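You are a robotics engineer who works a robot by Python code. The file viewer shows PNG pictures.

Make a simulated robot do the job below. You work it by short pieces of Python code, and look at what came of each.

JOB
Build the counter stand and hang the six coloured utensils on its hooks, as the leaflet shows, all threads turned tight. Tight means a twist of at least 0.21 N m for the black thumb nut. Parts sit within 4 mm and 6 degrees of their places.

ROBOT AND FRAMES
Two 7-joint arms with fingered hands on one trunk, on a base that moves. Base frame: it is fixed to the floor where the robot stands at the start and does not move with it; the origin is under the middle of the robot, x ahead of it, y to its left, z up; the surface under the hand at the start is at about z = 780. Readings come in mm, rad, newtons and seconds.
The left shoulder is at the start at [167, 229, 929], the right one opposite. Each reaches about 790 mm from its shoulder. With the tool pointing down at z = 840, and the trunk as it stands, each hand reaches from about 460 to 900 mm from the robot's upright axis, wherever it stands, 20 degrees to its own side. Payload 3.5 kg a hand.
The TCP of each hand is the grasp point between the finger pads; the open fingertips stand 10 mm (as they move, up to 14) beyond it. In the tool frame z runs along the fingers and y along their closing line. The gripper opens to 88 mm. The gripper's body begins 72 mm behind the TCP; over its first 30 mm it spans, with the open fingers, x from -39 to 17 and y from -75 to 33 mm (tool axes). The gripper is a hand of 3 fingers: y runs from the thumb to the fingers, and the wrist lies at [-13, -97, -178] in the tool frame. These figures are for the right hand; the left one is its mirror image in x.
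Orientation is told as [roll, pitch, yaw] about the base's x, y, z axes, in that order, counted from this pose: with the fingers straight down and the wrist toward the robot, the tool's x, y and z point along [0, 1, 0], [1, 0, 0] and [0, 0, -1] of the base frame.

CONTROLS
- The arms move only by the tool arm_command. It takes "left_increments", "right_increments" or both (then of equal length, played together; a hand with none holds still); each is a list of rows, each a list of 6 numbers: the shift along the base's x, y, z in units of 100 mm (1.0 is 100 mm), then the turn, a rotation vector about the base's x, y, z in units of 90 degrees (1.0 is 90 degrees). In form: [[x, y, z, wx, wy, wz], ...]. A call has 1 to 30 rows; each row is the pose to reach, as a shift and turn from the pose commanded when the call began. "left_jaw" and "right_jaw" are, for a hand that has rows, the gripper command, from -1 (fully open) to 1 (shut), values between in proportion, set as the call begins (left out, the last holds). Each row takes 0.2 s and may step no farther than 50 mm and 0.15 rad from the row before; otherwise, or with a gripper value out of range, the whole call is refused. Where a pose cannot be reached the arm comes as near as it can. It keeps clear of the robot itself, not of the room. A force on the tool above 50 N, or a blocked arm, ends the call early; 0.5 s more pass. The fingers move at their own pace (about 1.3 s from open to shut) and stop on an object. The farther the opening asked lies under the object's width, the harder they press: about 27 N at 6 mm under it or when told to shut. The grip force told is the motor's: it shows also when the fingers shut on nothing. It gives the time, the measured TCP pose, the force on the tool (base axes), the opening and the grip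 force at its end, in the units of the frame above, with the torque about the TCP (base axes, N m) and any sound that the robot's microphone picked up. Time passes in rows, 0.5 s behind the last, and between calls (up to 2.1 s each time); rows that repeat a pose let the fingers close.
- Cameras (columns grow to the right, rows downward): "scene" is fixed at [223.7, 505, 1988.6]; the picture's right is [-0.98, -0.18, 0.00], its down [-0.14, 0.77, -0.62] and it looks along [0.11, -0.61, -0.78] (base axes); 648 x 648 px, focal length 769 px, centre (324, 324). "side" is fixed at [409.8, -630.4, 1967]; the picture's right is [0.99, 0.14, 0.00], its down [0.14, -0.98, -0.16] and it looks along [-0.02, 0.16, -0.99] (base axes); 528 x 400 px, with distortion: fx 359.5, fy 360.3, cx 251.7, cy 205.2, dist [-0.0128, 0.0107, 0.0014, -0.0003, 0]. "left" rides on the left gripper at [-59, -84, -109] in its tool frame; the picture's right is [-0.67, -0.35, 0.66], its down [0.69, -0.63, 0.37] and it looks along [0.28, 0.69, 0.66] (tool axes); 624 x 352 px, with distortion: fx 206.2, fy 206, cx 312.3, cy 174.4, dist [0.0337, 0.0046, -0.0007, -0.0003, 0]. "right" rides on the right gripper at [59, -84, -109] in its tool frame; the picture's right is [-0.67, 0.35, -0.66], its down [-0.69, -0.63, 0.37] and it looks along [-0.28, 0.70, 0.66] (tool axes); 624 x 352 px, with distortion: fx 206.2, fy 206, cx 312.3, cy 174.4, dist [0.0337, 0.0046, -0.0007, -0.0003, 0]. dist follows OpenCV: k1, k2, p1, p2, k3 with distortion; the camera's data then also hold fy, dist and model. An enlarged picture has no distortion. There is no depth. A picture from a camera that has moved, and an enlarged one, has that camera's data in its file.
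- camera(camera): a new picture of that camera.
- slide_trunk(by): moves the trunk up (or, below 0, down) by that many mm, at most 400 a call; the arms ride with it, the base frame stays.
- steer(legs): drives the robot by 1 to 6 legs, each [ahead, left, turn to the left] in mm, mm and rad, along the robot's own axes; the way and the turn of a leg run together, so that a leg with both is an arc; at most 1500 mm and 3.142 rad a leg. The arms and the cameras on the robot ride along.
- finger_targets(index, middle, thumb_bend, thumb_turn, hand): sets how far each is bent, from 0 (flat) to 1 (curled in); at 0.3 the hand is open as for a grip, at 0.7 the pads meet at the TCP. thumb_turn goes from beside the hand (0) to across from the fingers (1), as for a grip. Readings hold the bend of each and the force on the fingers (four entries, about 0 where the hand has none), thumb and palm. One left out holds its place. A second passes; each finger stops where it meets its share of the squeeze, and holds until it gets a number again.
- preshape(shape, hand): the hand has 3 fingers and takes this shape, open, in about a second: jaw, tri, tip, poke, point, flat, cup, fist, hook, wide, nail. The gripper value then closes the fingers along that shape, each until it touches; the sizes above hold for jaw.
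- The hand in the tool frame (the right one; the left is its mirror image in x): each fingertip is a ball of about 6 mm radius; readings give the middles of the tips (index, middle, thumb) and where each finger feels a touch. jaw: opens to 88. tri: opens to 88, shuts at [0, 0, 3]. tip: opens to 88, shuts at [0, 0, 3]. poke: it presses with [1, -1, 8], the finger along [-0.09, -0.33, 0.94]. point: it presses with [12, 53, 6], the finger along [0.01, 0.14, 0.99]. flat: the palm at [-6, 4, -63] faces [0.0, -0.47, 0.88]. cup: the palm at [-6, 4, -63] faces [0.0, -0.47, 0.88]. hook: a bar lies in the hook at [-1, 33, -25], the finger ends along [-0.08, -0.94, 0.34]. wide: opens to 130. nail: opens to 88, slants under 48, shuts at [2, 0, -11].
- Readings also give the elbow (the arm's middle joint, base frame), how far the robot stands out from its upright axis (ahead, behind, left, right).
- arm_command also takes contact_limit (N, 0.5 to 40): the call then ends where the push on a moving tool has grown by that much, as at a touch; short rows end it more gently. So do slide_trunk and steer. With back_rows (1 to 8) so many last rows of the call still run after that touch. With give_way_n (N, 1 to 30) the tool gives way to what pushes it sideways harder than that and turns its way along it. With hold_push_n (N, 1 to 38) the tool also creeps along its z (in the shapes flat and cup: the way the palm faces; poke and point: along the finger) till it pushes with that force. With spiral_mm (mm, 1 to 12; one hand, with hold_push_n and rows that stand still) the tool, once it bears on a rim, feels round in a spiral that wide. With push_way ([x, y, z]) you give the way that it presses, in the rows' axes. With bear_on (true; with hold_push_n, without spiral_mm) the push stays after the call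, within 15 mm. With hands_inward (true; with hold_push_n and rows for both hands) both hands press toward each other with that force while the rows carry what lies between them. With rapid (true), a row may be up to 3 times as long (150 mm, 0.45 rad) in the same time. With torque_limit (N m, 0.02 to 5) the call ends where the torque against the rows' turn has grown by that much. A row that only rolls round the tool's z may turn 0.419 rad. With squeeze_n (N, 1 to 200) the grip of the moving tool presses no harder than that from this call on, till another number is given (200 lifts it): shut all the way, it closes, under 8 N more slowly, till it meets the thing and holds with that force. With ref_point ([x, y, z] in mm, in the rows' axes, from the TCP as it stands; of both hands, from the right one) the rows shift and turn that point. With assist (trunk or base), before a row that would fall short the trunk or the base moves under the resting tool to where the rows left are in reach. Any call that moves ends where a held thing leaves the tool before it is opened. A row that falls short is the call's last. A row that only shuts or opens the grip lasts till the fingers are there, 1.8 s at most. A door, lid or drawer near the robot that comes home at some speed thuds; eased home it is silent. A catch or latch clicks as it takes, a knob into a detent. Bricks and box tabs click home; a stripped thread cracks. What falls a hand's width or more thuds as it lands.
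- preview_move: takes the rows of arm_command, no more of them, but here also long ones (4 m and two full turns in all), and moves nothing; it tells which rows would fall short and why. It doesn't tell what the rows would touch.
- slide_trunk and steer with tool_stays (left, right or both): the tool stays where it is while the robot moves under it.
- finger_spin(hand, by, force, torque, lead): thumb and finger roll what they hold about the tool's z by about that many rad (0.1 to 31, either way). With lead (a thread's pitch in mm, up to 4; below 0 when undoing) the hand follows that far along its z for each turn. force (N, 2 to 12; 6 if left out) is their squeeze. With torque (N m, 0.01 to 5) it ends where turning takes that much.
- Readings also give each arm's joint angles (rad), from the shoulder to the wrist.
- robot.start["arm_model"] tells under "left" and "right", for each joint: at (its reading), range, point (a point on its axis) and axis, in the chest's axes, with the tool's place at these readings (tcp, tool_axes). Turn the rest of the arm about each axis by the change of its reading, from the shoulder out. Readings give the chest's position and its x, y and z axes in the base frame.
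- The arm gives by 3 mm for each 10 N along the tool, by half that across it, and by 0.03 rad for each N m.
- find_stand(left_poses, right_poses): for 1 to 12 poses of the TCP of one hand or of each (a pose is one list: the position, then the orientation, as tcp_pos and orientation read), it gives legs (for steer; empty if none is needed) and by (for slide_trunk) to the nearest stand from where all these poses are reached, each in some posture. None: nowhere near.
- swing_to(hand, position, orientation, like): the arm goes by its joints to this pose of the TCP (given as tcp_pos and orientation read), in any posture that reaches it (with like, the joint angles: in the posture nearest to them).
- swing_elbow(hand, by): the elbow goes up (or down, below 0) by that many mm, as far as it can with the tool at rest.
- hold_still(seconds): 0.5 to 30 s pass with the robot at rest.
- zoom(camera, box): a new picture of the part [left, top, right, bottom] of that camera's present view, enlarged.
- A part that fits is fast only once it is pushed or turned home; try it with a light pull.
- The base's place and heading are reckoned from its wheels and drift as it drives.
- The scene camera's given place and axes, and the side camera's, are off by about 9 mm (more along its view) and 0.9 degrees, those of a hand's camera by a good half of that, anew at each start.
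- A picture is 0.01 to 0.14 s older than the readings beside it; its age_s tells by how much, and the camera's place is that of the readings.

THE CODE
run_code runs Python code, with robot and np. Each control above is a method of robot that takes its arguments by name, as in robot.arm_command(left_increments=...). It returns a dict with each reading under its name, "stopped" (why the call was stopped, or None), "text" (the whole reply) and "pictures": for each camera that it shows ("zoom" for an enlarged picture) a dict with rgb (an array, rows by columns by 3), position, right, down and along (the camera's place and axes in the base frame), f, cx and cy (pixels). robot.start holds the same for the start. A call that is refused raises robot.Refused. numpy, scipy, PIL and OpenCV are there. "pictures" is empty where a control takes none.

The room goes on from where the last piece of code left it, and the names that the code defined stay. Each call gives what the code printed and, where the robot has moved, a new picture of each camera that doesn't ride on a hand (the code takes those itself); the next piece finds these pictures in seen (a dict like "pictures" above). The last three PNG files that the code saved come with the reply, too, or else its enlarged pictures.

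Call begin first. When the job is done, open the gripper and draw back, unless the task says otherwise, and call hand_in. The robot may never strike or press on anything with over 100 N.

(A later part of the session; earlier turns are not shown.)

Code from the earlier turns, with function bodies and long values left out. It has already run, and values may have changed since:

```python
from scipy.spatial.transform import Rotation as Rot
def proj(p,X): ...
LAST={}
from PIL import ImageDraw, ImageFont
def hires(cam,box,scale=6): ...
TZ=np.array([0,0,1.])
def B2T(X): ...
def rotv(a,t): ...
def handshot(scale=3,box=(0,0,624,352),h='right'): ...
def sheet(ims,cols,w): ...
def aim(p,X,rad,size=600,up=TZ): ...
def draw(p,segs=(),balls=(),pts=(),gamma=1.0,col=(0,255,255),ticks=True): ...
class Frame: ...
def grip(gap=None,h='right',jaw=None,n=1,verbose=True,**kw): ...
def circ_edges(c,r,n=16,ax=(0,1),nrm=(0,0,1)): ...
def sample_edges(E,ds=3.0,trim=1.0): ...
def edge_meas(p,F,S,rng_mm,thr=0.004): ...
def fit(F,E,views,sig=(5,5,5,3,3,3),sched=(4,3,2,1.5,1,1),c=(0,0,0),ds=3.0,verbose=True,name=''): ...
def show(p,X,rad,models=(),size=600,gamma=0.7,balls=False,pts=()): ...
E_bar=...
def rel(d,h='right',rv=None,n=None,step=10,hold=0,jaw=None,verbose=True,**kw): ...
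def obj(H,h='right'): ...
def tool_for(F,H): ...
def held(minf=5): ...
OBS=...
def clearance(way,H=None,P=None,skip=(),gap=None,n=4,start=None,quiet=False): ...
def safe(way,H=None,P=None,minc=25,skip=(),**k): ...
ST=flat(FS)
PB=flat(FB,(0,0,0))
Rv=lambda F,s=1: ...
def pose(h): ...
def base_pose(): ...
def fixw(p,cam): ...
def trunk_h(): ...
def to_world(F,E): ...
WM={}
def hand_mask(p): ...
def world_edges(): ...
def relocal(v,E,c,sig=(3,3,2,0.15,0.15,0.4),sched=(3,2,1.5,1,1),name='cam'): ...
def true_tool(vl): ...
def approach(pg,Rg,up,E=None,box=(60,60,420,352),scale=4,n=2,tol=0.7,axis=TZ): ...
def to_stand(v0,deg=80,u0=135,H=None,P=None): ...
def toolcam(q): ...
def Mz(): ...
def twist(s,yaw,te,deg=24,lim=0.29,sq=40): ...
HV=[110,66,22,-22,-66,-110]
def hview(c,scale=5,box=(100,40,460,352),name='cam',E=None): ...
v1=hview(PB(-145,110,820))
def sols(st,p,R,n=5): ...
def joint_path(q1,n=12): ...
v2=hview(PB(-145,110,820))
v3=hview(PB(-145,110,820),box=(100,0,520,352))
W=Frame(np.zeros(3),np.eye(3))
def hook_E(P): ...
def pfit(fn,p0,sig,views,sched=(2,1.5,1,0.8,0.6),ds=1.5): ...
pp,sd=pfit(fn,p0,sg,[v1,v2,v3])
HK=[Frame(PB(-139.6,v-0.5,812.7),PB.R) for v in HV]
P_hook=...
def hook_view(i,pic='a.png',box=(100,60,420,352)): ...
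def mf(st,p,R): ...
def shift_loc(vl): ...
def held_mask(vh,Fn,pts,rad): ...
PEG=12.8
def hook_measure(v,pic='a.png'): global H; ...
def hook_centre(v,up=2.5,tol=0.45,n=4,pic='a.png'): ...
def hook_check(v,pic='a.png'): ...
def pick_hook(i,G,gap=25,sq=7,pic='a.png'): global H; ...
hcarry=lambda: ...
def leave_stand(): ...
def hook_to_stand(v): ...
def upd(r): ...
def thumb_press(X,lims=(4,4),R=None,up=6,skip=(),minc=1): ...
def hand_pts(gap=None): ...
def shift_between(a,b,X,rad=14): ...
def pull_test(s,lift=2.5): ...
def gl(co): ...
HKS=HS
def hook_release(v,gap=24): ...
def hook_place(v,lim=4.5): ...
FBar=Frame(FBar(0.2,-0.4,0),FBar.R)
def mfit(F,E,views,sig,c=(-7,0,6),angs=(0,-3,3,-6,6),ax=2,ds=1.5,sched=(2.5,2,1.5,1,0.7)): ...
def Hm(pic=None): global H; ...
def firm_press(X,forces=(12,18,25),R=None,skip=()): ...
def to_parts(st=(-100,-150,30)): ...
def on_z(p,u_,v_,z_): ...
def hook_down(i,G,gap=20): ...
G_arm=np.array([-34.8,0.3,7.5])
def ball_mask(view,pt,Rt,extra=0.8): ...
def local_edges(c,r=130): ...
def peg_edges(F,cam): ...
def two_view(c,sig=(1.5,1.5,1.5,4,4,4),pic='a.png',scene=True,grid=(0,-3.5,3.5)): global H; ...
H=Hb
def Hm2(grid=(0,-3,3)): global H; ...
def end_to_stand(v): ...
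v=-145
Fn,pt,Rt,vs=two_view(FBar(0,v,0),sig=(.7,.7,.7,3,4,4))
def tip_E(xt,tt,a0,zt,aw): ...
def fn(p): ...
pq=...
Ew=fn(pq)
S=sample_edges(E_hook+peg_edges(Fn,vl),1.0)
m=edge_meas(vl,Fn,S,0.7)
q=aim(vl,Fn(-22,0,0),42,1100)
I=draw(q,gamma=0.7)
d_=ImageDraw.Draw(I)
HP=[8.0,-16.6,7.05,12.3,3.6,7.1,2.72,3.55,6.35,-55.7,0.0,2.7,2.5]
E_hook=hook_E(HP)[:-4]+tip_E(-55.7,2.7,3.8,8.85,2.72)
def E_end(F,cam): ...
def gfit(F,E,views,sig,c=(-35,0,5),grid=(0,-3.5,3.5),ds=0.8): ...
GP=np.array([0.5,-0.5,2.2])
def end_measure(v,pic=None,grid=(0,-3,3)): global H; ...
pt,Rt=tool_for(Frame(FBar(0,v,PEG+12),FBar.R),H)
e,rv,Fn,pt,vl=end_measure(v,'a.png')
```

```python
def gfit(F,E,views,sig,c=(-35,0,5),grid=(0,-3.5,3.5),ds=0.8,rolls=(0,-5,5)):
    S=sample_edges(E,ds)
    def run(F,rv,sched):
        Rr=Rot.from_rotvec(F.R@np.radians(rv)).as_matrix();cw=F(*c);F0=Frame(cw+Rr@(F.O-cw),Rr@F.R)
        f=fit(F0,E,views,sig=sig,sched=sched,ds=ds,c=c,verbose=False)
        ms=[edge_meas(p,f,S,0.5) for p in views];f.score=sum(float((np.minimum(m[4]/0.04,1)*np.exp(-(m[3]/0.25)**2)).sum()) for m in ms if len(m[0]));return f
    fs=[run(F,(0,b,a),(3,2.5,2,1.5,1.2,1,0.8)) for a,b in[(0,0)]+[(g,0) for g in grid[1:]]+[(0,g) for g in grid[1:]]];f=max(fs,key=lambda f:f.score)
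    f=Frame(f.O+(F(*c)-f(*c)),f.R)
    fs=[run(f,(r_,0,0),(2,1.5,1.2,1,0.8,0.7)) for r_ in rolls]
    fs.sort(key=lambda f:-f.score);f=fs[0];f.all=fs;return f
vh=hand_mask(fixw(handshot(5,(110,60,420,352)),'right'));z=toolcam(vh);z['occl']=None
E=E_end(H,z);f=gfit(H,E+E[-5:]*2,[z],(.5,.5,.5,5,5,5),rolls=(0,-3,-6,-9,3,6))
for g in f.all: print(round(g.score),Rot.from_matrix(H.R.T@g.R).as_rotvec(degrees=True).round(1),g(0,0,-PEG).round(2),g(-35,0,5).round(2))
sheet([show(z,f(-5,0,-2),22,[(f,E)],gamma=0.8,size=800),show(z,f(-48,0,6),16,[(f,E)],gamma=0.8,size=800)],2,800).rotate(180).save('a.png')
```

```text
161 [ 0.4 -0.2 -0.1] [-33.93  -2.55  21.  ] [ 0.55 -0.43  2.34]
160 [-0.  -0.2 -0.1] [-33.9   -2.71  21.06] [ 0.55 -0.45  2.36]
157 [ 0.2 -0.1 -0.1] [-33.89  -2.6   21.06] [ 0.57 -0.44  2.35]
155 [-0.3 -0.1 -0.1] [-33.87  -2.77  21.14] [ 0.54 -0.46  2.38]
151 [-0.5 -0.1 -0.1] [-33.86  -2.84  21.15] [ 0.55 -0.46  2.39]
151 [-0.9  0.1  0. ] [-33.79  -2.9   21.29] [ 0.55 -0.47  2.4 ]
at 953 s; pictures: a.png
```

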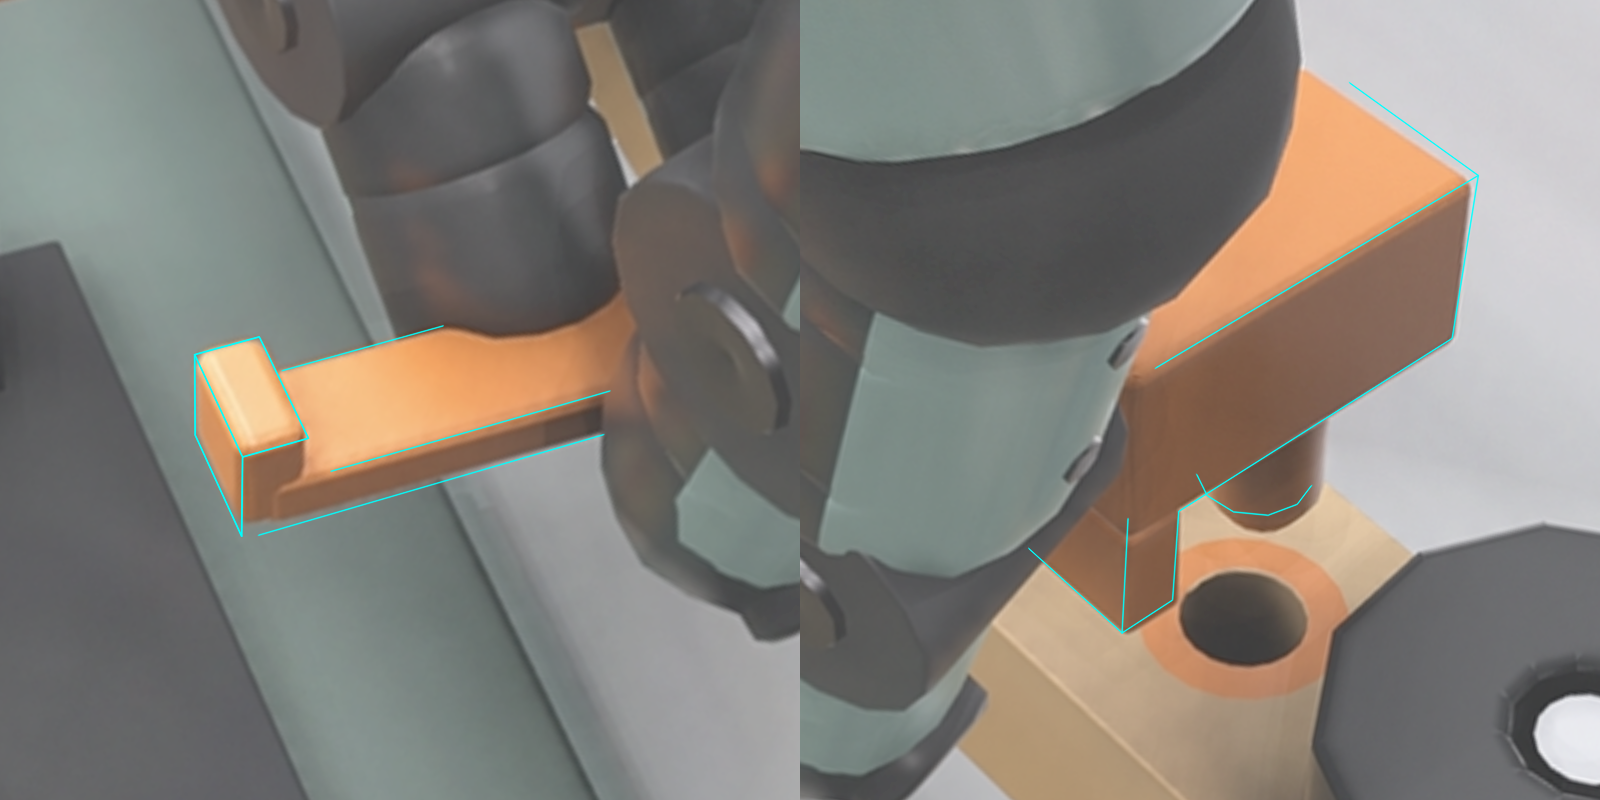

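```python
def peg_fix(Hh,z):
    "shift of the peg's tip across the line of sight"
    E=to_world(Hh,E_end(Hh,z)[-5:]);t=Hh(0,0,-PEG);w=t-z['position'];w/=np.linalg.norm(w);a=np.cross(w,Hh.R[:,2]);a/=np.linalg.norm(a);b=np.cross(w,a)
    if b@Hh.R[:,2]>0: b=-b
    Rc=np.stack([a,b,np.cross(a,b)],1);F=Frame(t,Rc);El=[(F.inv(p_),F.inv(q_),Rc.T@n1,Rc.T@n2) for p_,q_,n1,n2 in E][1:-1]
    c=Hh.inv(z['position']);aa=np.array([c[0],c[1],0]);aa/=np.linalg.norm(aa);bb=np.array([-aa[1],aa[0],0]);bb*=np.sign(bb[0])
    El+=[(F.inv(Hh(*(3.4*bb+[0,0,-8]))),F.inv(Hh(*(3.4*bb+[0,0,-11.3]))),Rc.T@Hh.R@aa,Rc.T@Hh.R@aa)]
    f=fit(Frame(t+b*0.6,Rc),El*3,[z],sig=(1.5,1.5,1e-3,1e-3,1e-3,1e-3),sched=(1.2,1,0.7,0.5),ds=0.4,verbose=False)
    return f,El
def end_measure(v,pic=None,grid=(0,-3,3)):
    global H
    vh=hand_mask(fixw(handshot(5,(110,60,420,352)),'right'));z=toolcam(vh);z['occl']=None
    Hs=Frame(H.O+0.6*(GP-H(-35,0,5)),H.R);E=E_end(Hs,z)[:-5];H=gfit(Hs,E,[z],(.5,.5,.5,4,5,5),grid=grid,rolls=(0,))
    f,El=peg_fix(H,z);dt=f.O-H(0,0,-PEG)
    held_mask(vh,obj(H),P_hook[::2],5)
    vl=relocal(vh,world_edges(),ST(0,v,1125),sig=(3,3,3,.2,.2,.4),sched=(4,3,2,1.5,1,1),name=None)
    pt,Rt=true_tool(vl);Fn=Frame(pt+Rt@H.O,Rt@H.R);Fg=Frame(FBar(0,v,0),FBar.R)
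    vl['occl']=None;Eh=circ_edges((0,0,0),3.75)[:];Fo=fit(Fg,Eh,[vl],sig=(1,1,1e-3,1e-3,1e-3,1e-3),sched=(1,0.8,0.6),ds=1,verbose=False);dh=Fg.inv(Fo.O) if Fo.n>=13 else np.zeros(3)
    e=Fg.inv(pt+Rt@f.O)-dh;rv=Rot.from_matrix(Fg.R.T@Fn.R).as_rotvec(degrees=True)
    print('t',LAST['time_s'],'peg tip over hole',e.round(2),'rot',rv.round(1),'peg in hand',f.O.round(2),'tip fix',(H.R.T@dt).round(2),f.n,f.ntot,'hole fix',Fg.inv(Fo.O).round(2),Fo.n,'score',round(H.score),'block z %.1f'%Fg.inv(Fn.O)[2])
    if pic: X=Fn(-20,0,-3);sheet([show(vl,X,45,[(Fn,E),(Frame(pt+Rt@f.O,Rt@f.R),El),(Fo,Eh)],gamma=0.8,size=800),show(vl,X,45,gamma=0.8,size=800)],2,800).save(pic)
    return e,rv,Fn,pt,vl
def end_centre(v,up=2.2,tol=0.55,n=6):
    for it in range(n+1):
        e,rv,Fn,pt,vl=end_measure(v,'b.png')
        if (np.hypot(e[0],e[1])<tol and np.abs(rv[1:]).max()<3 and e[2]<up+1.5) or it==n: break
        rv[0]=0
        rel(FBar.R@np.array([-e[0],-e[1],up-e[2]]),rv=-(FBar.R@rv) if np.abs(rv).max()>1.5 else None,ref_point=Fn(0,0,-PEG)-pt,n=1 if e[2]<8 else 2,hold=1,verbose=False)
    return e,rv,Fn,pt,vl
e,rv,Fn,pt,vl=end_centre(v)
if np.hypot(e[0],e[1])<0.8:
    r=rel(-TZ*(e[2]+4.5)-FBar.R@np.array([e[0],e[1],0])*0.5,step=2.0,contact_limit=2.0,hold=1);held(3)
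    e,rv,Fn,pt,vl=end_measure(v,'a.png')
```

```text
t 952.5 peg tip over hole [ 0.55  0.54 10.53] rot [ 0.1 -0.1  0.3] peg in hand [-33.69  -3.3   21.56] tip fix [-0.13 -0.64 -0.5 ] 21 21 hole fix [0.09 0.1  0.  ] 5 score 151 block z 23.8
t 953.3 peg tip over hole [-0.22  0.13  0.86] rot [-0.5  0.7  1.1] peg in hand [-33.44  -2.86  22.07] tip fix [-0.23 -0.67 -0.6 ] 21 21 hole fix [ 0.04 -0.05 -0.  ] 14 score 146 block z 14.2
stop:  T [ 871.  -166.7 1141.4] F(T) [ 0.3 -0.6 -0.1] M [ 0.   -0.01  0.02] gap 2.9 q [ 0.68  2.14 -0.99  1.02 -0.86  1.5   1.56] elbT [ 640. -402. 1311.]
   ff [4.3, 2.9, 0.0, 0.0, 7.2, 0.0] [[5.7, 7.5, 3.4], [-9.1, 6.7, 3.3], [0.1, -5.6, 2.3]] 2.9 OK
t 954.4 peg tip over hole [ 0.48  0.98 -1.76] rot [-1.2 -0.5  2.3] peg in hand [-34.55  -1.73  20.47] tip fix [ 0.18 -0.05  0.09] 21 21 hole fix [ 0.02 -0.25 -0.  ] 13 score 149 block z 10.9
at 954 s; pictures: scene, side, b.png, a.png
```

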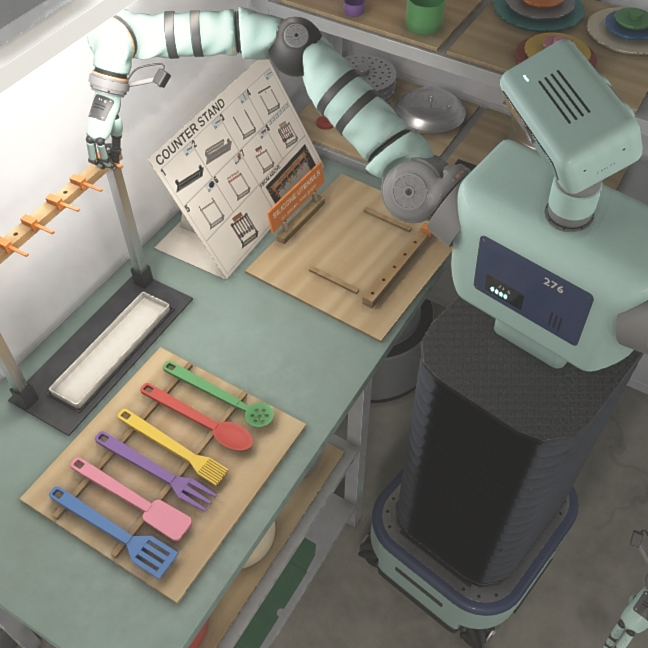

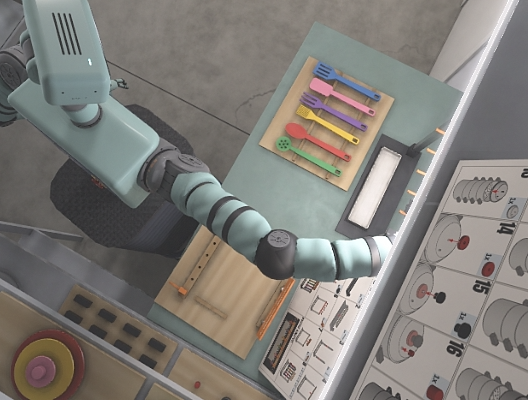

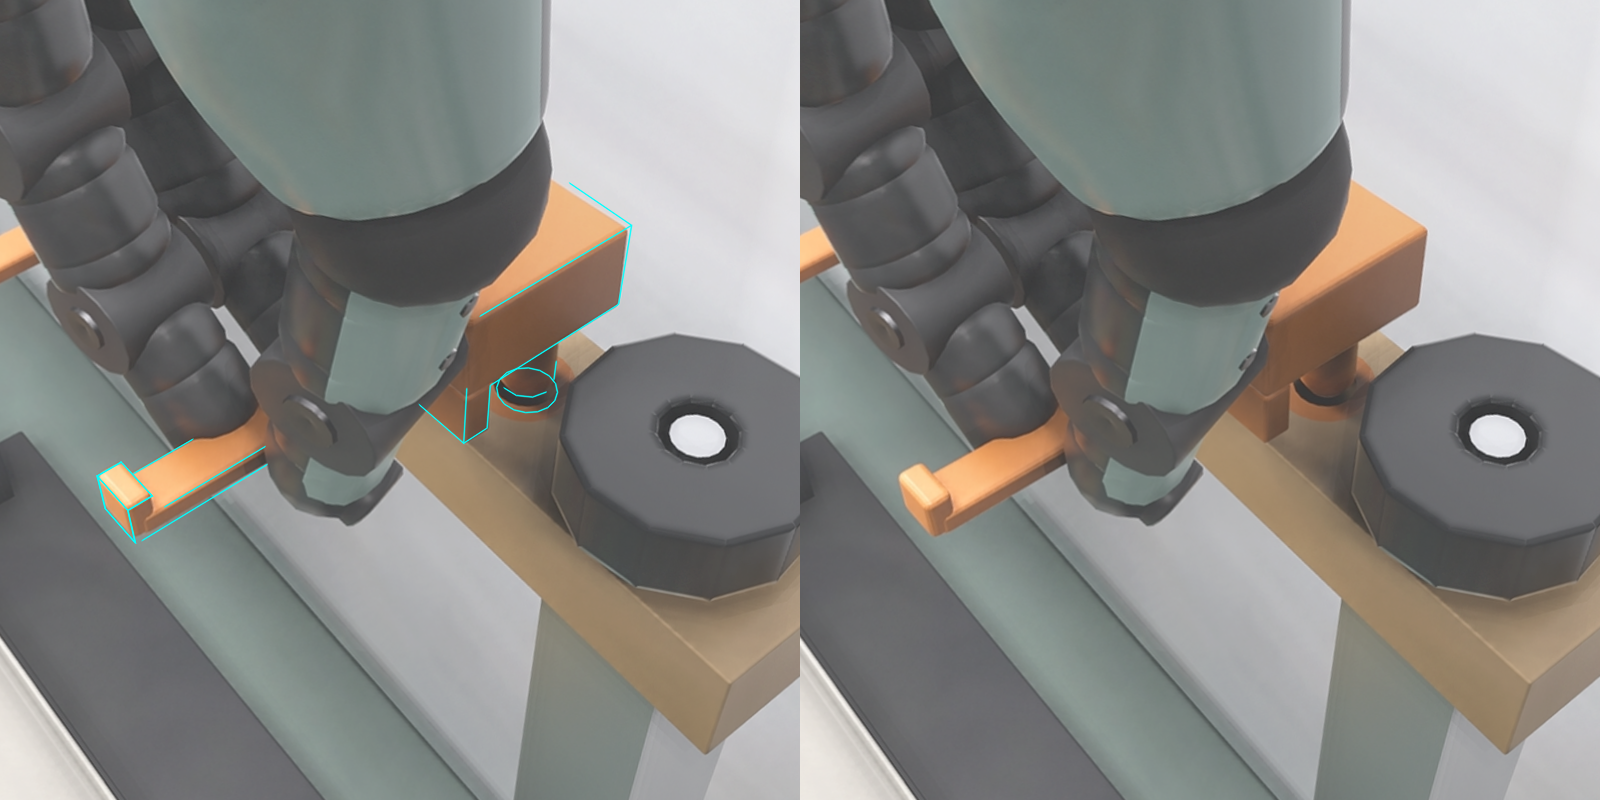

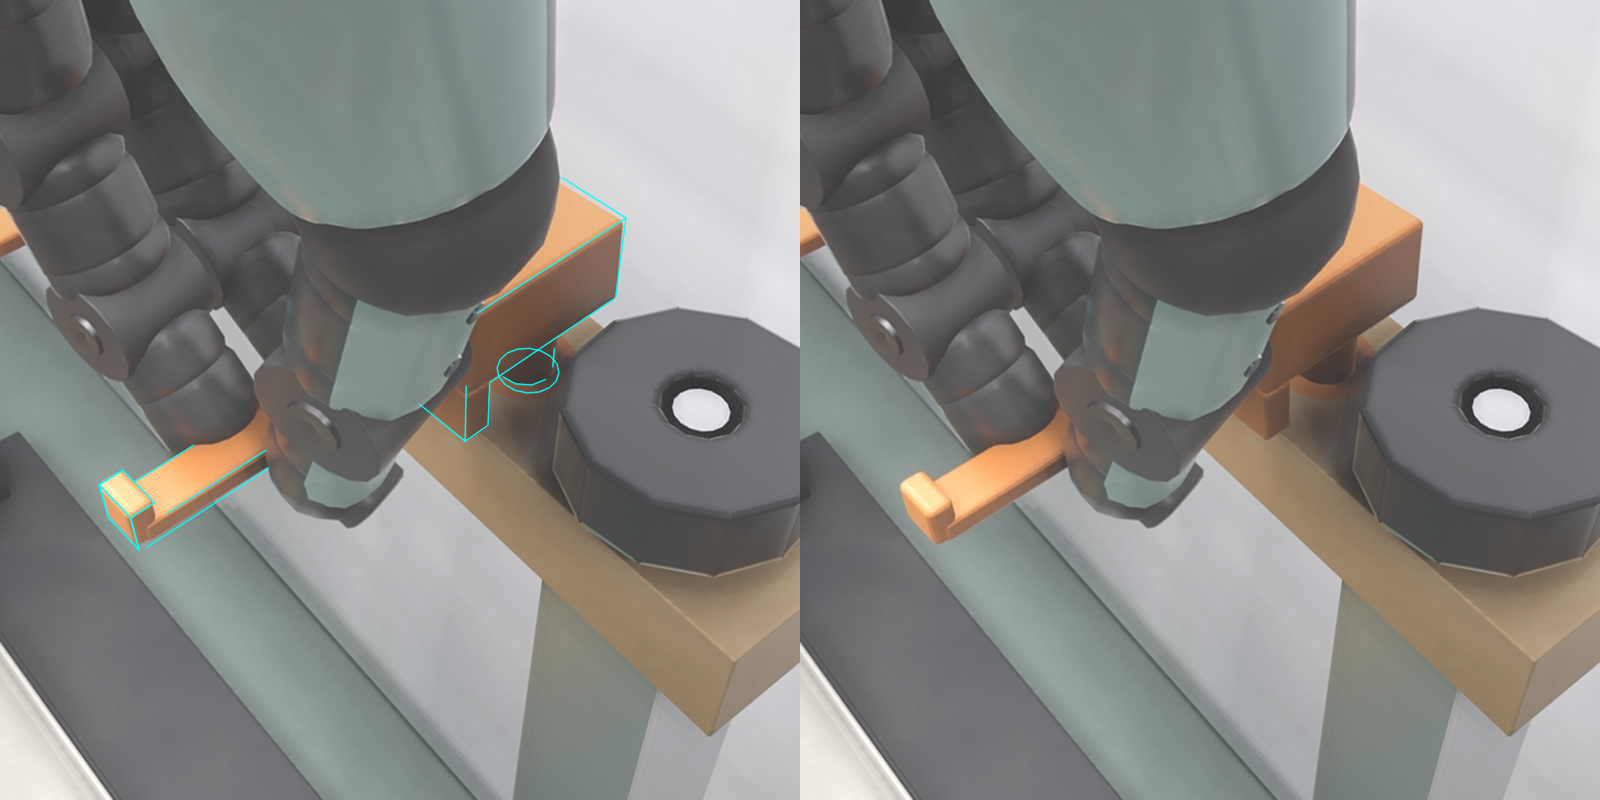

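```python
def end_lower(v,Fn):
    Fg=Frame(FBar(0,v,0),FBar.R)
    for k in range(5):
        z0=Fg.inv(Fn.O)[2];rv=Rot.from_matrix(Fg.R.T@Fn.R).as_rotvec(degrees=True)
        if z0<1.3 and abs(rv[2])<1.2: break
        dz=min(4,max(z0-0.6,0));rv[0]=0;rv[1]*=0.5
        r=rel(-TZ*dz,rv=-(FBar.R@rv) if np.abs(rv).max()>0.8 else None,ref_point=Fn.O-true_pt[0],n=3,contact_limit=2.2,hold=1,verbose=False)
        e,rv,Fn,pt,vl=end_measure(v,'a.png');true_pt[0]=pt;print('   ',r['stopped'],r['right_wrist_force'],Fg.inv(Fn.O).round(2))
        if r['stopped'] or (dz>2 and z0-Fg.inv(Fn.O)[2]<0.4*dz): break
    return Fn,rv
true_pt=[pt]
Fn,rv=end_lower(v,Fn)
```

```text
t 955.3 peg tip over hole [ 0.37  0.59 -4.62] rot [-0.7 -1.5 -0.3] peg in hand [-34.76  -1.91  19.68] tip fix [-0.05 -0.01 -0.04] 21 21 hole fix [-0.05  0.08  0.  ] 13 score 145 block z 8.2
    None [1.0, -0.2, -0.8] [0.04 0.82 8.22]
t 956.4 peg tip over hole [ -0.51   0.12 -10.82] rot [-1.8 -0.1  0.2] peg in hand [-34.02  -2.41  21.03] tip fix [-0.24 -0.55 -0.55] 21 21 hole fix [ 0.04 -0.1  -0.  ] 14 score 135 block z 2.5
    None [-0.5, 0.0, 0.2] [-0.25  0.98  2.51]
t 957.3 peg tip over hole [ -1.08   0.61 -12.25] rot [-2.1 -0.7  0.1] peg in hand [-33.51  -2.09  20.84] tip fix [-0.89 -0.16 -0.74] 21 21 hole fix [0.11 0.01 0.  ] 13 score 133 block z 1.3
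    None [0.0, -0.5, 0.0] [-0.24  1.26  1.28]
at 957 s; pictures: scene, side, a.png
```

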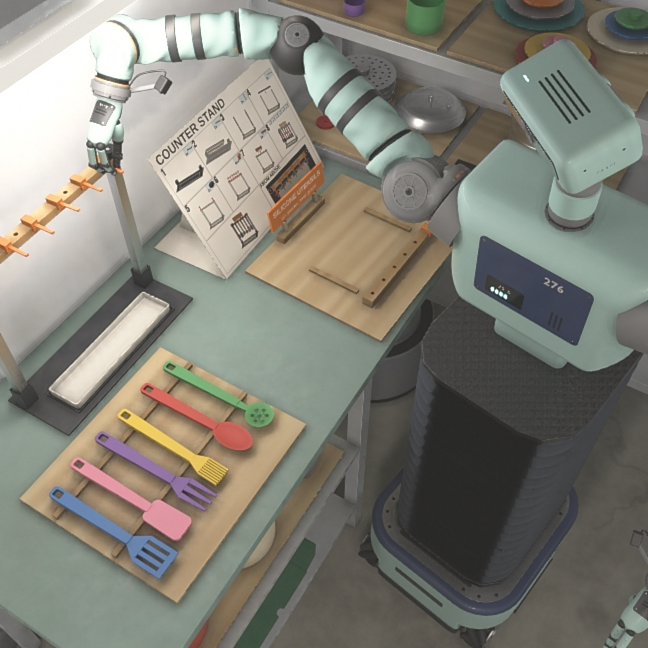

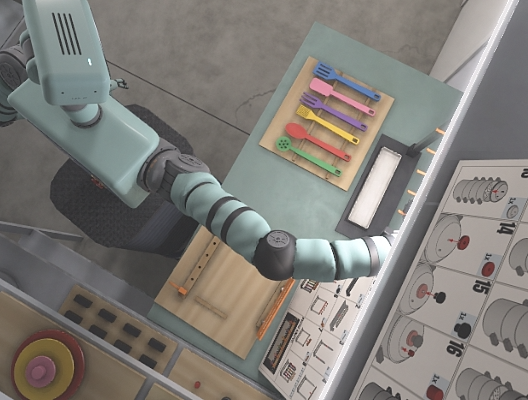

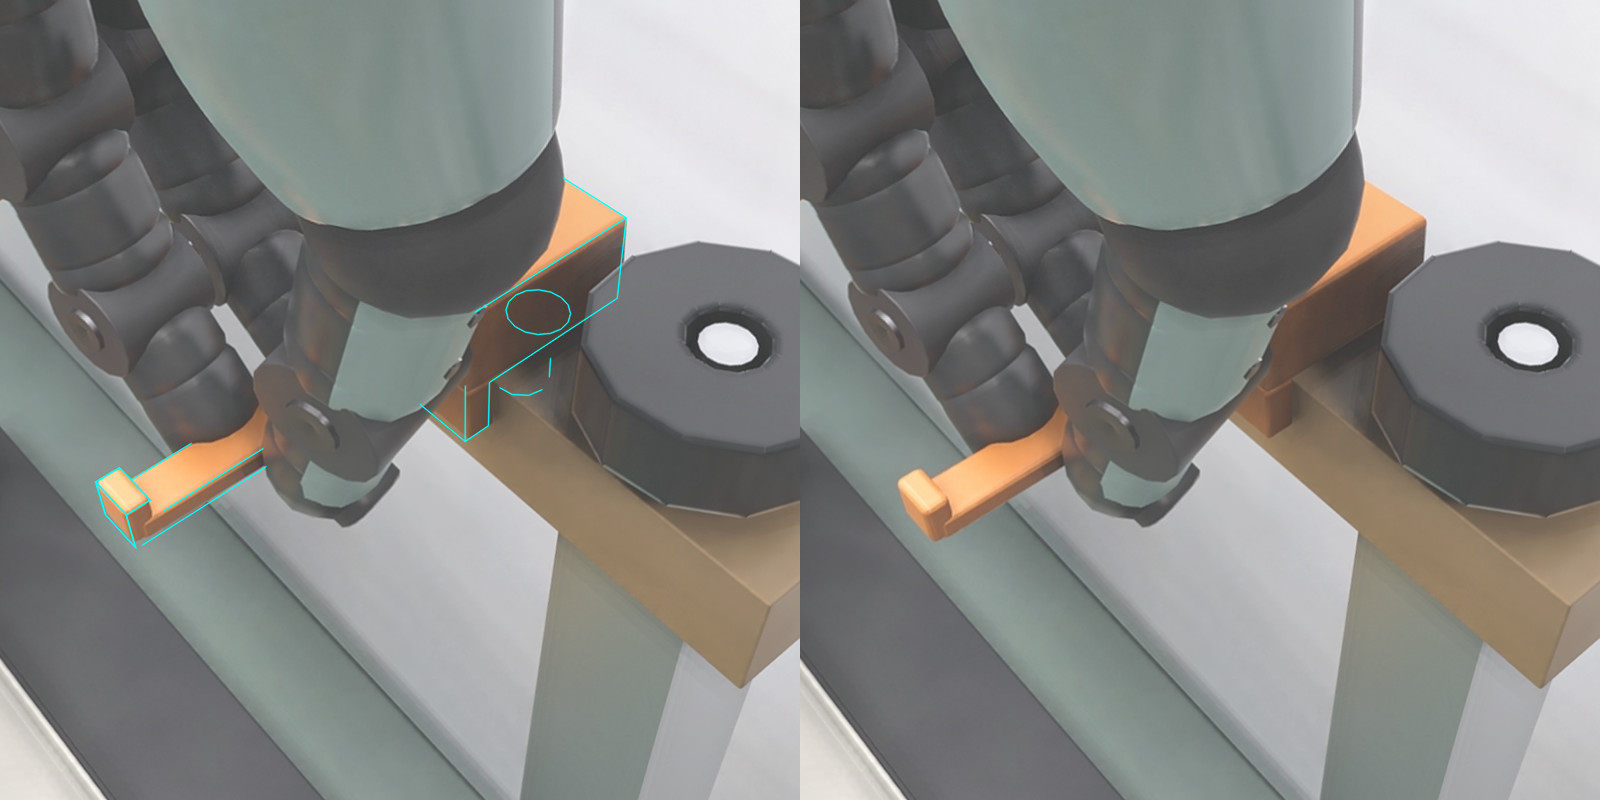

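```python
def end_release(v):
    grip(16,n=4)
    rel(TZ*24,step=6,verbose=False)
    OBS['hk%d'%v]=(Frame(FBar(0,v,0),FBar.R),(-17,-7,-7),(8,7,12.5));OBS['arm%d'%v]=(Frame(FBar(0,v,0),FBar.R),(-57,-3,3),(-17,3,9))
    grip(25,n=1,verbose=False)
    safe([(FBar(-7,v+32,36),Rv(ST))],minc=3,hold=1)
    HKS[v]=hook_check(v)
end_release(v)
```

```text
gap 16.1 grip 0.0 tips [[6.1, 13.9, 3.3], [-9.7, 14.1, 2.5], [0.6, -14.3, 2.9]] ff [0.1, 0.0, 0.1, 0.0, 0.0, 0.1] F [-0.4, 0.4, -0.1] None
stop:  T [ 900.2 -132.2 1158.5] F(T) [0.7 0.2 0.9] M [-0.04  0.01  0.  ] gap 24.3 q [ 0.78  1.84 -0.52  0.66 -1.53  1.82  1.61] elbT [ 669. -353. 1255.]
hook at -145 off [-0.28  0.42  1.06] rot [-0.  -0.2 -2.2] 175 177
at 962 s; pictures: scene, side, a.png
```

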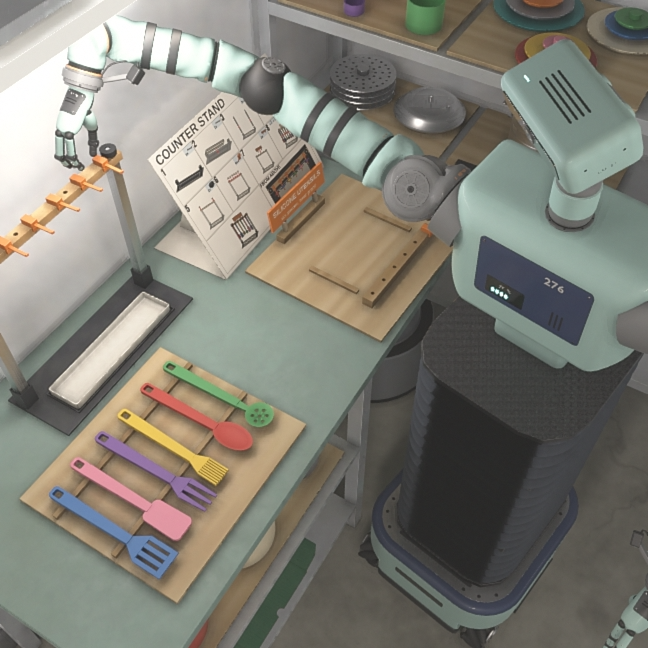

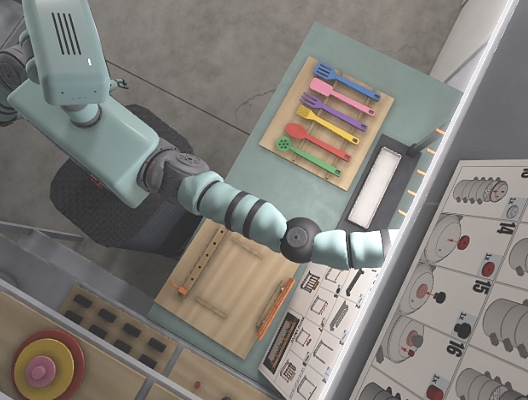

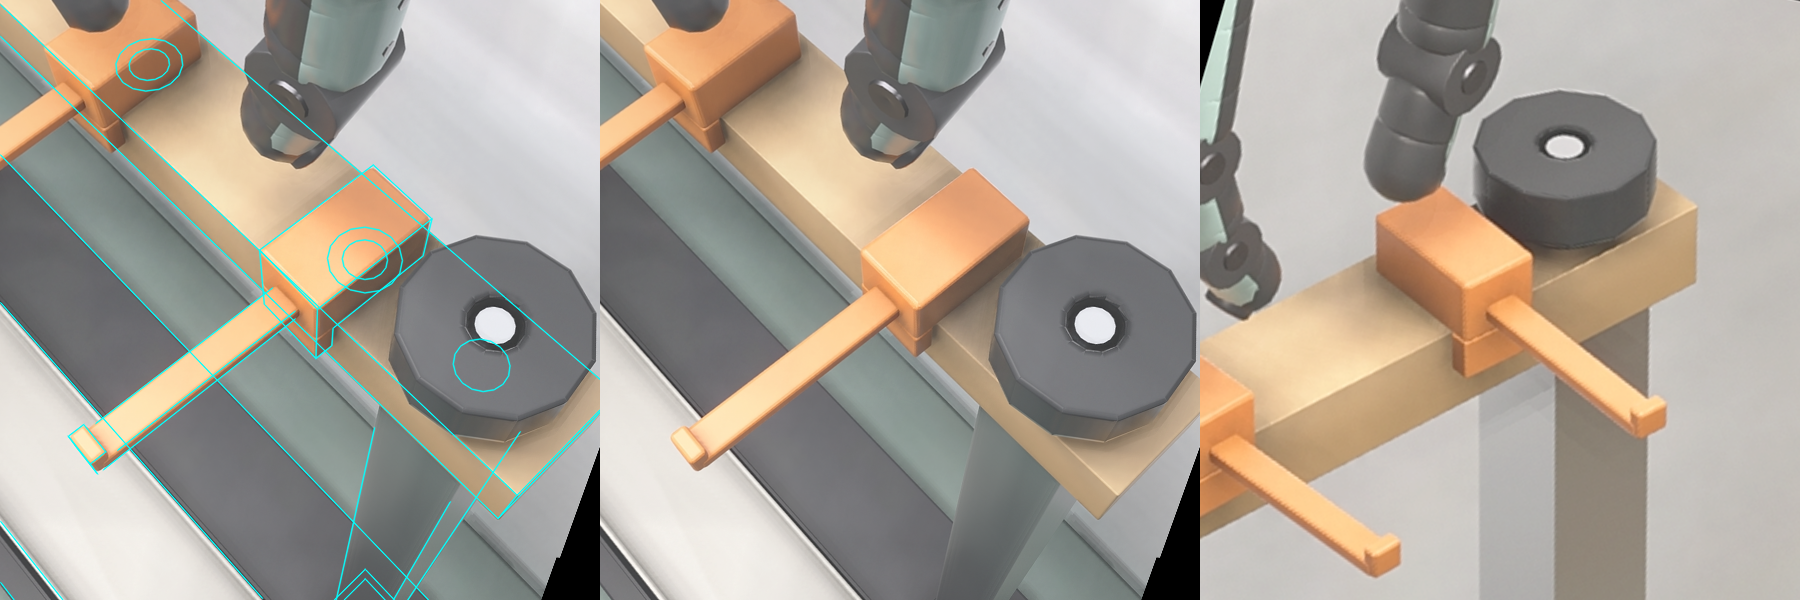

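```python
def nudge(v,yaw):
    "bring the arm to the middle with the fingers (yaw<0) or the thumb (yaw>0)"
    Rg=Rv(ST);T_=np.array(LAST['right_fingertips']);sg=1 if yaw<0 else -1;t=T_[0] if sg>0 else T_[2]
    tgt=FBar(-48,v+sg*(2.9+5.9),5)-Rg@t;pg=tgt+ST.v*sg*6
    safe([(pg+TZ*26,Rg)],minc=3,verbose=False)
    d,vl=approach(pg,Rg,16,box=(100,60,420,352),n=1,tol=0.8)
    r=rel(d-TZ*16,step=4,contact_limit=2,hold=1,verbose=False);assert not r['stopped']
    for k in range(2):
        vl=hview(tgt,4,(100,60,420,352),name=None);d=tgt-true_tool(vl)[0];print('   to go',B2T(d).round(2))
        if k==1 and -sg*(d@ST.v)<0.4: break
        rel(d+ST.v*sg*(0.6 if k==0 else 0),step=1.5,contact_limit=2,hold=1,verbose=False)
    rel(ST.v*sg*5,n=2,verbose=False);rel(TZ*26,step=9,verbose=False)
    safe([(FBar(-7,v+32,36),Rg)],minc=3,hold=1,verbose=False);HKS[v]=hook_check(v)
    return Rot.from_matrix(FBar.R.T@HKS[v].R).as_rotvec(degrees=True)[2]
yw=nudge(v,-2.2)
if abs(yw)<1.6:
    thumb_press(FBar(-2,v,12.3),lims=(4,5,6))
    safe([(FBar(-7,v+32,36),Rv(ST))],minc=3,hold=1,verbose=False);HKS[v]=hook_check(v)
```

```text
goto err T [-0.3 -1.6 -0. ] rot [-0.03 -0.23 -0.  ] F [-0.4, -0.3, 0.0] q [ 0.64  2.21 -1.04  1.09 -0.68  1.4   1.62] None
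  approach err T [ 1.28 -0.04 -0.01] rot [-0.04 -0.11 -0.01] 2623 3145 [0.14 0.08 0.15]
  approach err T [ 0.06 -0.2  -0.14] rot [-0.03 -0.15 -0.03] 2652 3155 [0.15 0.08 0.15]
   to go [-0.53 -6.29  0.25]
   to go [ 0.07 -0.39  0.32]
hook at -145 off [-0.37  0.54  1.16] rot [-0.1 -0.8  1.4] 178 180
goto err T [-0.   0.3 -1.5] rot [-0.02 -0.05 -0.12] F [-0.5, -0.8, -0.7] q [ 0.57  1.86 -0.4   0.65 -1.44  1.79  1.59] None
  approach err T [ 1.22  1.05 -0.16] rot [-0.11  0.05 -0.08] 2440 2978 [0.11 0.09 0.14]
  approach err T [ 0.01 -0.23 -0.32] rot [-0.11  0.07 -0.1 ] 2449 2994 [0.1  0.08 0.14]
*** HEARD snap
stop: stopped in row 11 (right hand): the force on the tool changed by as mu T [ 903. -148. 1146.] F(T) [-0.1 -0.3 -0.3] M [-0.03  0.    0.01] gap 25.4 q [ 0.44  1.9  -0.4   0.68 -1.28  1.72  1.6 ] elbT [ 661. -367. 1262.]
   mean force [-0.4 -0.1  0.8] [0.0, 0.0, 0.0, 0.0, 0.8, 0.0] [0.3, -19.2, 1.8]
hook at -145 off [-0.24  0.34  1.11] rot [-0.1 -0.   1.7] 174 180
at 977 s; pictures: scene, side, a.png
```

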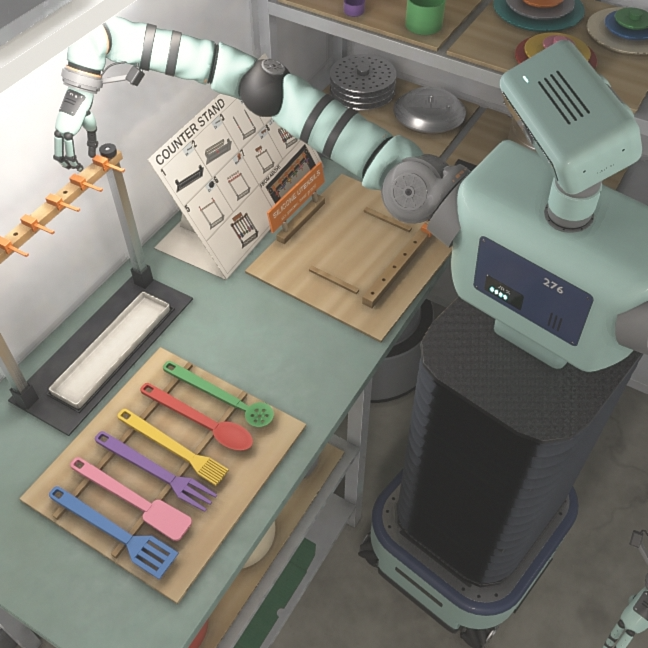

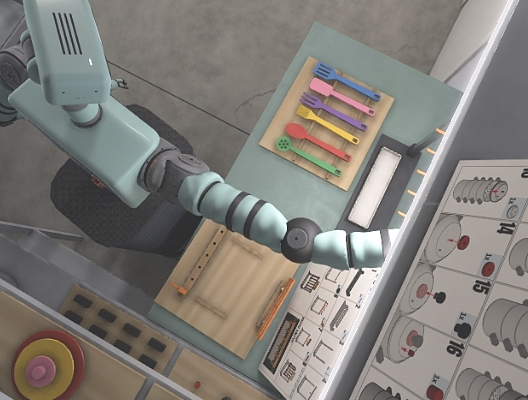

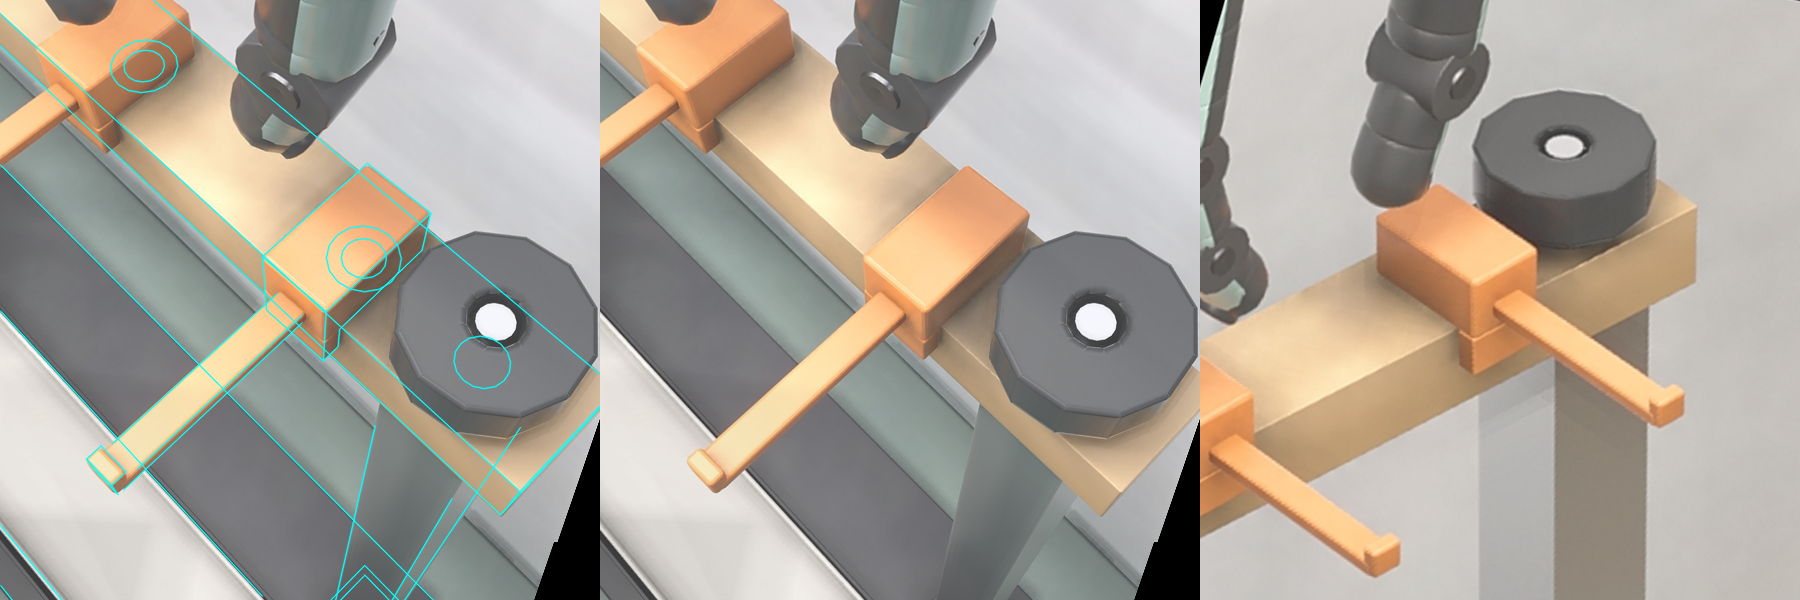

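```python
leave_stand();to_parts((-95,-165,30))
a=mf((*base_pose(),trunk_h()),HK[5](*G_arm),Rv(PB));print(a and (round(a[0],2),a[1].round(2),B2T(a[2]).round(0)))
pg=HK[5](*G_arm);clearance([(pg+TZ*45+PB.v*70,Rv(PB)),(pg+TZ*30,Rv(PB)),(pg,Rv(PB))],skip=('hooks','rail','board'))
Fh,pt,Rt=hook_down(5,G_arm)
```

```text
drive clearance [('base/table', 24), ('arm-145', 85), ('arm-87', 85), ('rack', 105)]
drive None [ -98.1 -161.7   27.8] [459.0, 261.0, 464.0, 598.0]
localize: peak 1.6, inliers 1806/2186, dz 0.9, sd [0.08 0.06 0.01] hand moved by [ 5.  -1.1  0. ] turn 0.25 base [ -94.1 -165.5   29.7]
(np.float64(0.88), array([ 0.12,  1.68, -1.04,  1.01, -0.49,  1.4 ,  0.45]), array([ 234., -602., 1172.]))
clearance [('table', (27.9, 'hand0', np.float64(3.0))), ('rack', (28.1, 'hand15', np.float64(2.0))), ('rack_in', (35.4, 'hand15', np.float64(2.0))), ('rack_lo', (83.0, 'hand16', np.float64(3.0)))]
goto err T [ 0.4 -1.2 -0.2] rot [0.02 0.18 0.15] F [0.1, 0.7, -0.3] q [ 0.29  1.76 -1.3   1.07 -0.37  1.4   0.4 ] None
  approach err T [ 1.56  2.66 -0.03] rot [-0.02  0.12  0.35] 748 970 [0.15 0.18 0.21]
  approach err T [-0.92 -0.74  0.51] rot [-0.01  0.13  0.13] 817 972 [0.13 0.17 0.2 ]
  approach err T [ 1.1  -0.06 -0.78] rot [-0.01  0.14  0.37] 744 954 [0.15 0.17 0.21]
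   base shifted [1.  1.7 0. ]
stop:  T [ 427.3 -611.2  820.1] F(T) [-1.  -0.2 -0.4] M [-0.02 -0.05 -0.02] gap 21.5 q [ 0.28  1.72 -1.31  1.03 -0.37  1.4   0.38] elbT [ 246. -591. 1183.]
hook moved [ 0.69  0.25  0.03 -0.    0.04 -0.76] 37 41 tool in hook [-35.43   0.69   8.17] tips [[-41.2, 15.6, 5.4], [-26.2, 17.0, 5.4], [-34.7, -16.8, 6.6]]
hook moved [ 0.75  0.18  0.03 -0.01  0.04 -0.58] 35 42 tool in hook [-34.51   0.32   6.68] tips [[-40.3, 15.2, 3.9], [-25.2, 16.6, 3.9], [-33.8, -17.2, 5.2]]
hook moved [ 0.66  0.19  0.03 -0.01  0.03 -0.57] 35 42 tool in hook [-34.63   0.34   6.89] tips [[-40.4, 15.3, 4.1], [-25.3, 16.6, 4.1], [-33.9, -17.2, 5.4]]
hook moved [ 0.68  0.23  0.03 -0.01  0.04 -0.73] 36 42 tool in hook [-35.27   0.12   8.28] tips [[-41.1, 15.0, 5.5], [-26.0, 16.4, 5.5], [-34.5, -17.4, 6.8]]
at 993 s; pictures: scene, side, a.png
```

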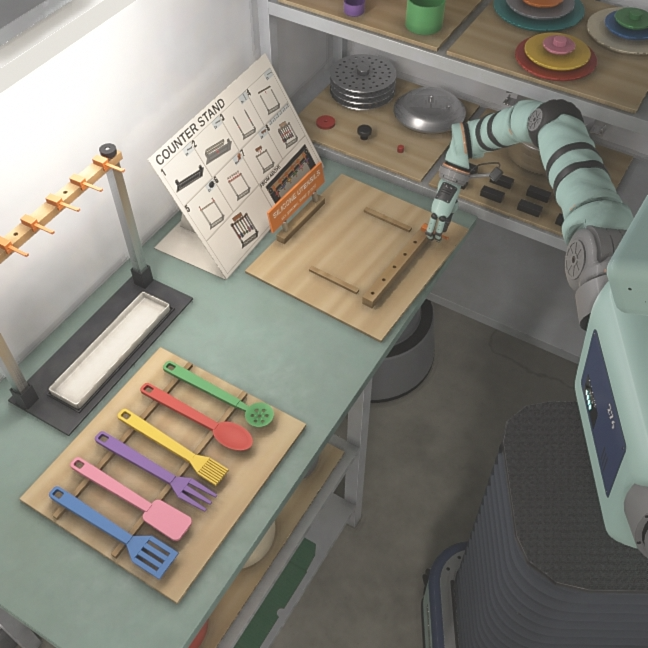

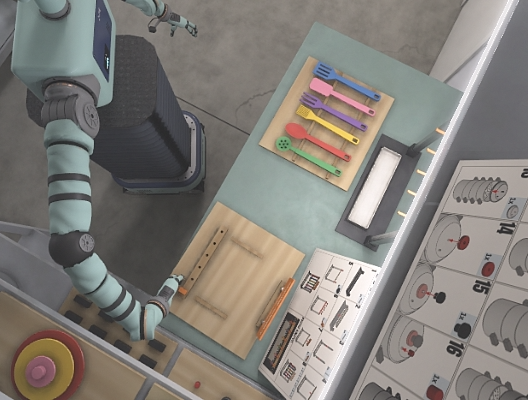

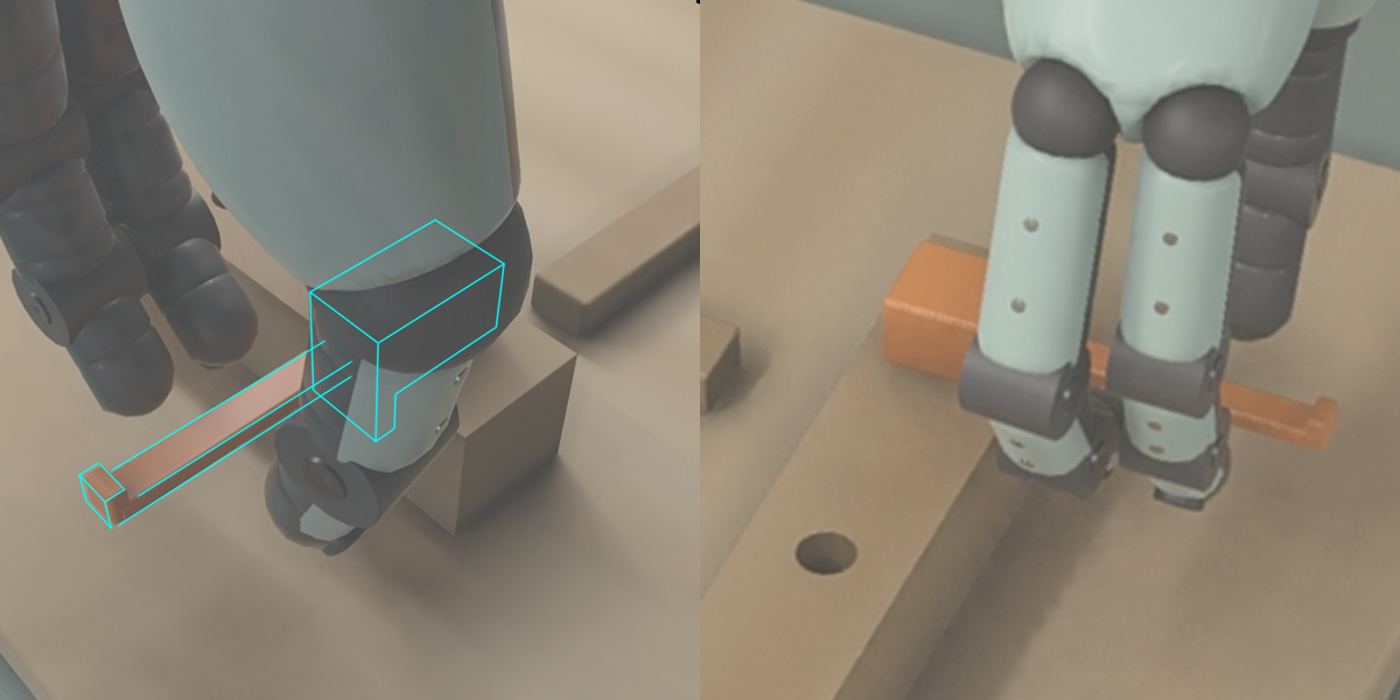

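```python
for k in range(3):
    rel((Fh(*G_arm)-pt)*0.8,n=1,hold=1,verbose=False);Fh,pt,Rt=hook_view(5,pic=None)
    if 6.9<Fh.inv(pt)[2]<7.9: break
grip(jaw=1,n=8,squeeze_n=8)
H=Frame(Rt.T@(Fh.O-pt),Rt.T@Fh.R);del WM['hook5'];assert held(3)
r=rel(TZ*18,step=2,contact_limit=3,hold=1);held(3)
Fn,pt,Rt,vs=two_view(HK[5].O);print(HK[5].inv(Fn.O).round(2),Rot.from_matrix(PB.R.T@Fn.R).as_rotvec(degrees=True).round(1),'grip point',H(-35,0,5).round(2))
```

```text
hook moved [ 0.67  0.25  0.03 -0.01  0.04 -0.79] 37 42 tool in hook [-35.24   0.09   8.47] tips [[-41.0, 15.0, 5.7], [-26.0, 16.4, 5.7], [-34.5, -17.4, 7.0]]
hook moved [ 0.68  0.25  0.03 -0.01  0.04 -0.77] 36 42 tool in hook [-35.06   0.38   7.46] tips [[-40.9, 15.3, 4.7], [-25.8, 16.7, 4.7], [-34.3, -17.1, 5.9]]
gap 2.5 grip 8.2 tips [[4.8, 3.2, 1.6], [-8.8, 4.1, 3.5], [-0.5, -4.4, 1.2]] ff [0.1, 2.2, 0.0, 0.0, 0.0, 0.0] F [-0.6, 2.1, 1.0] None
   ff [0.1, 2.2, 0.0, 0.0, 0.0, 0.0] [[4.8, 3.2, 1.6], [-8.8, 4.1, 3.5], [-0.5, -4.4, 1.2]] 2.5 CHECK
Traceback (most recent call last):
  File "code164", line 5, in <module>
    H=Frame(Rt.T@(Fh.O-pt),Rt.T@Fh.R);del WM['hook5'];assert held(3)
                                                             ~~~~^^^
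AssertionError
at 996 s; pictures: scene, side, 4700_zoom.png, 4701_zoom.png, 4702_zoom.png
```

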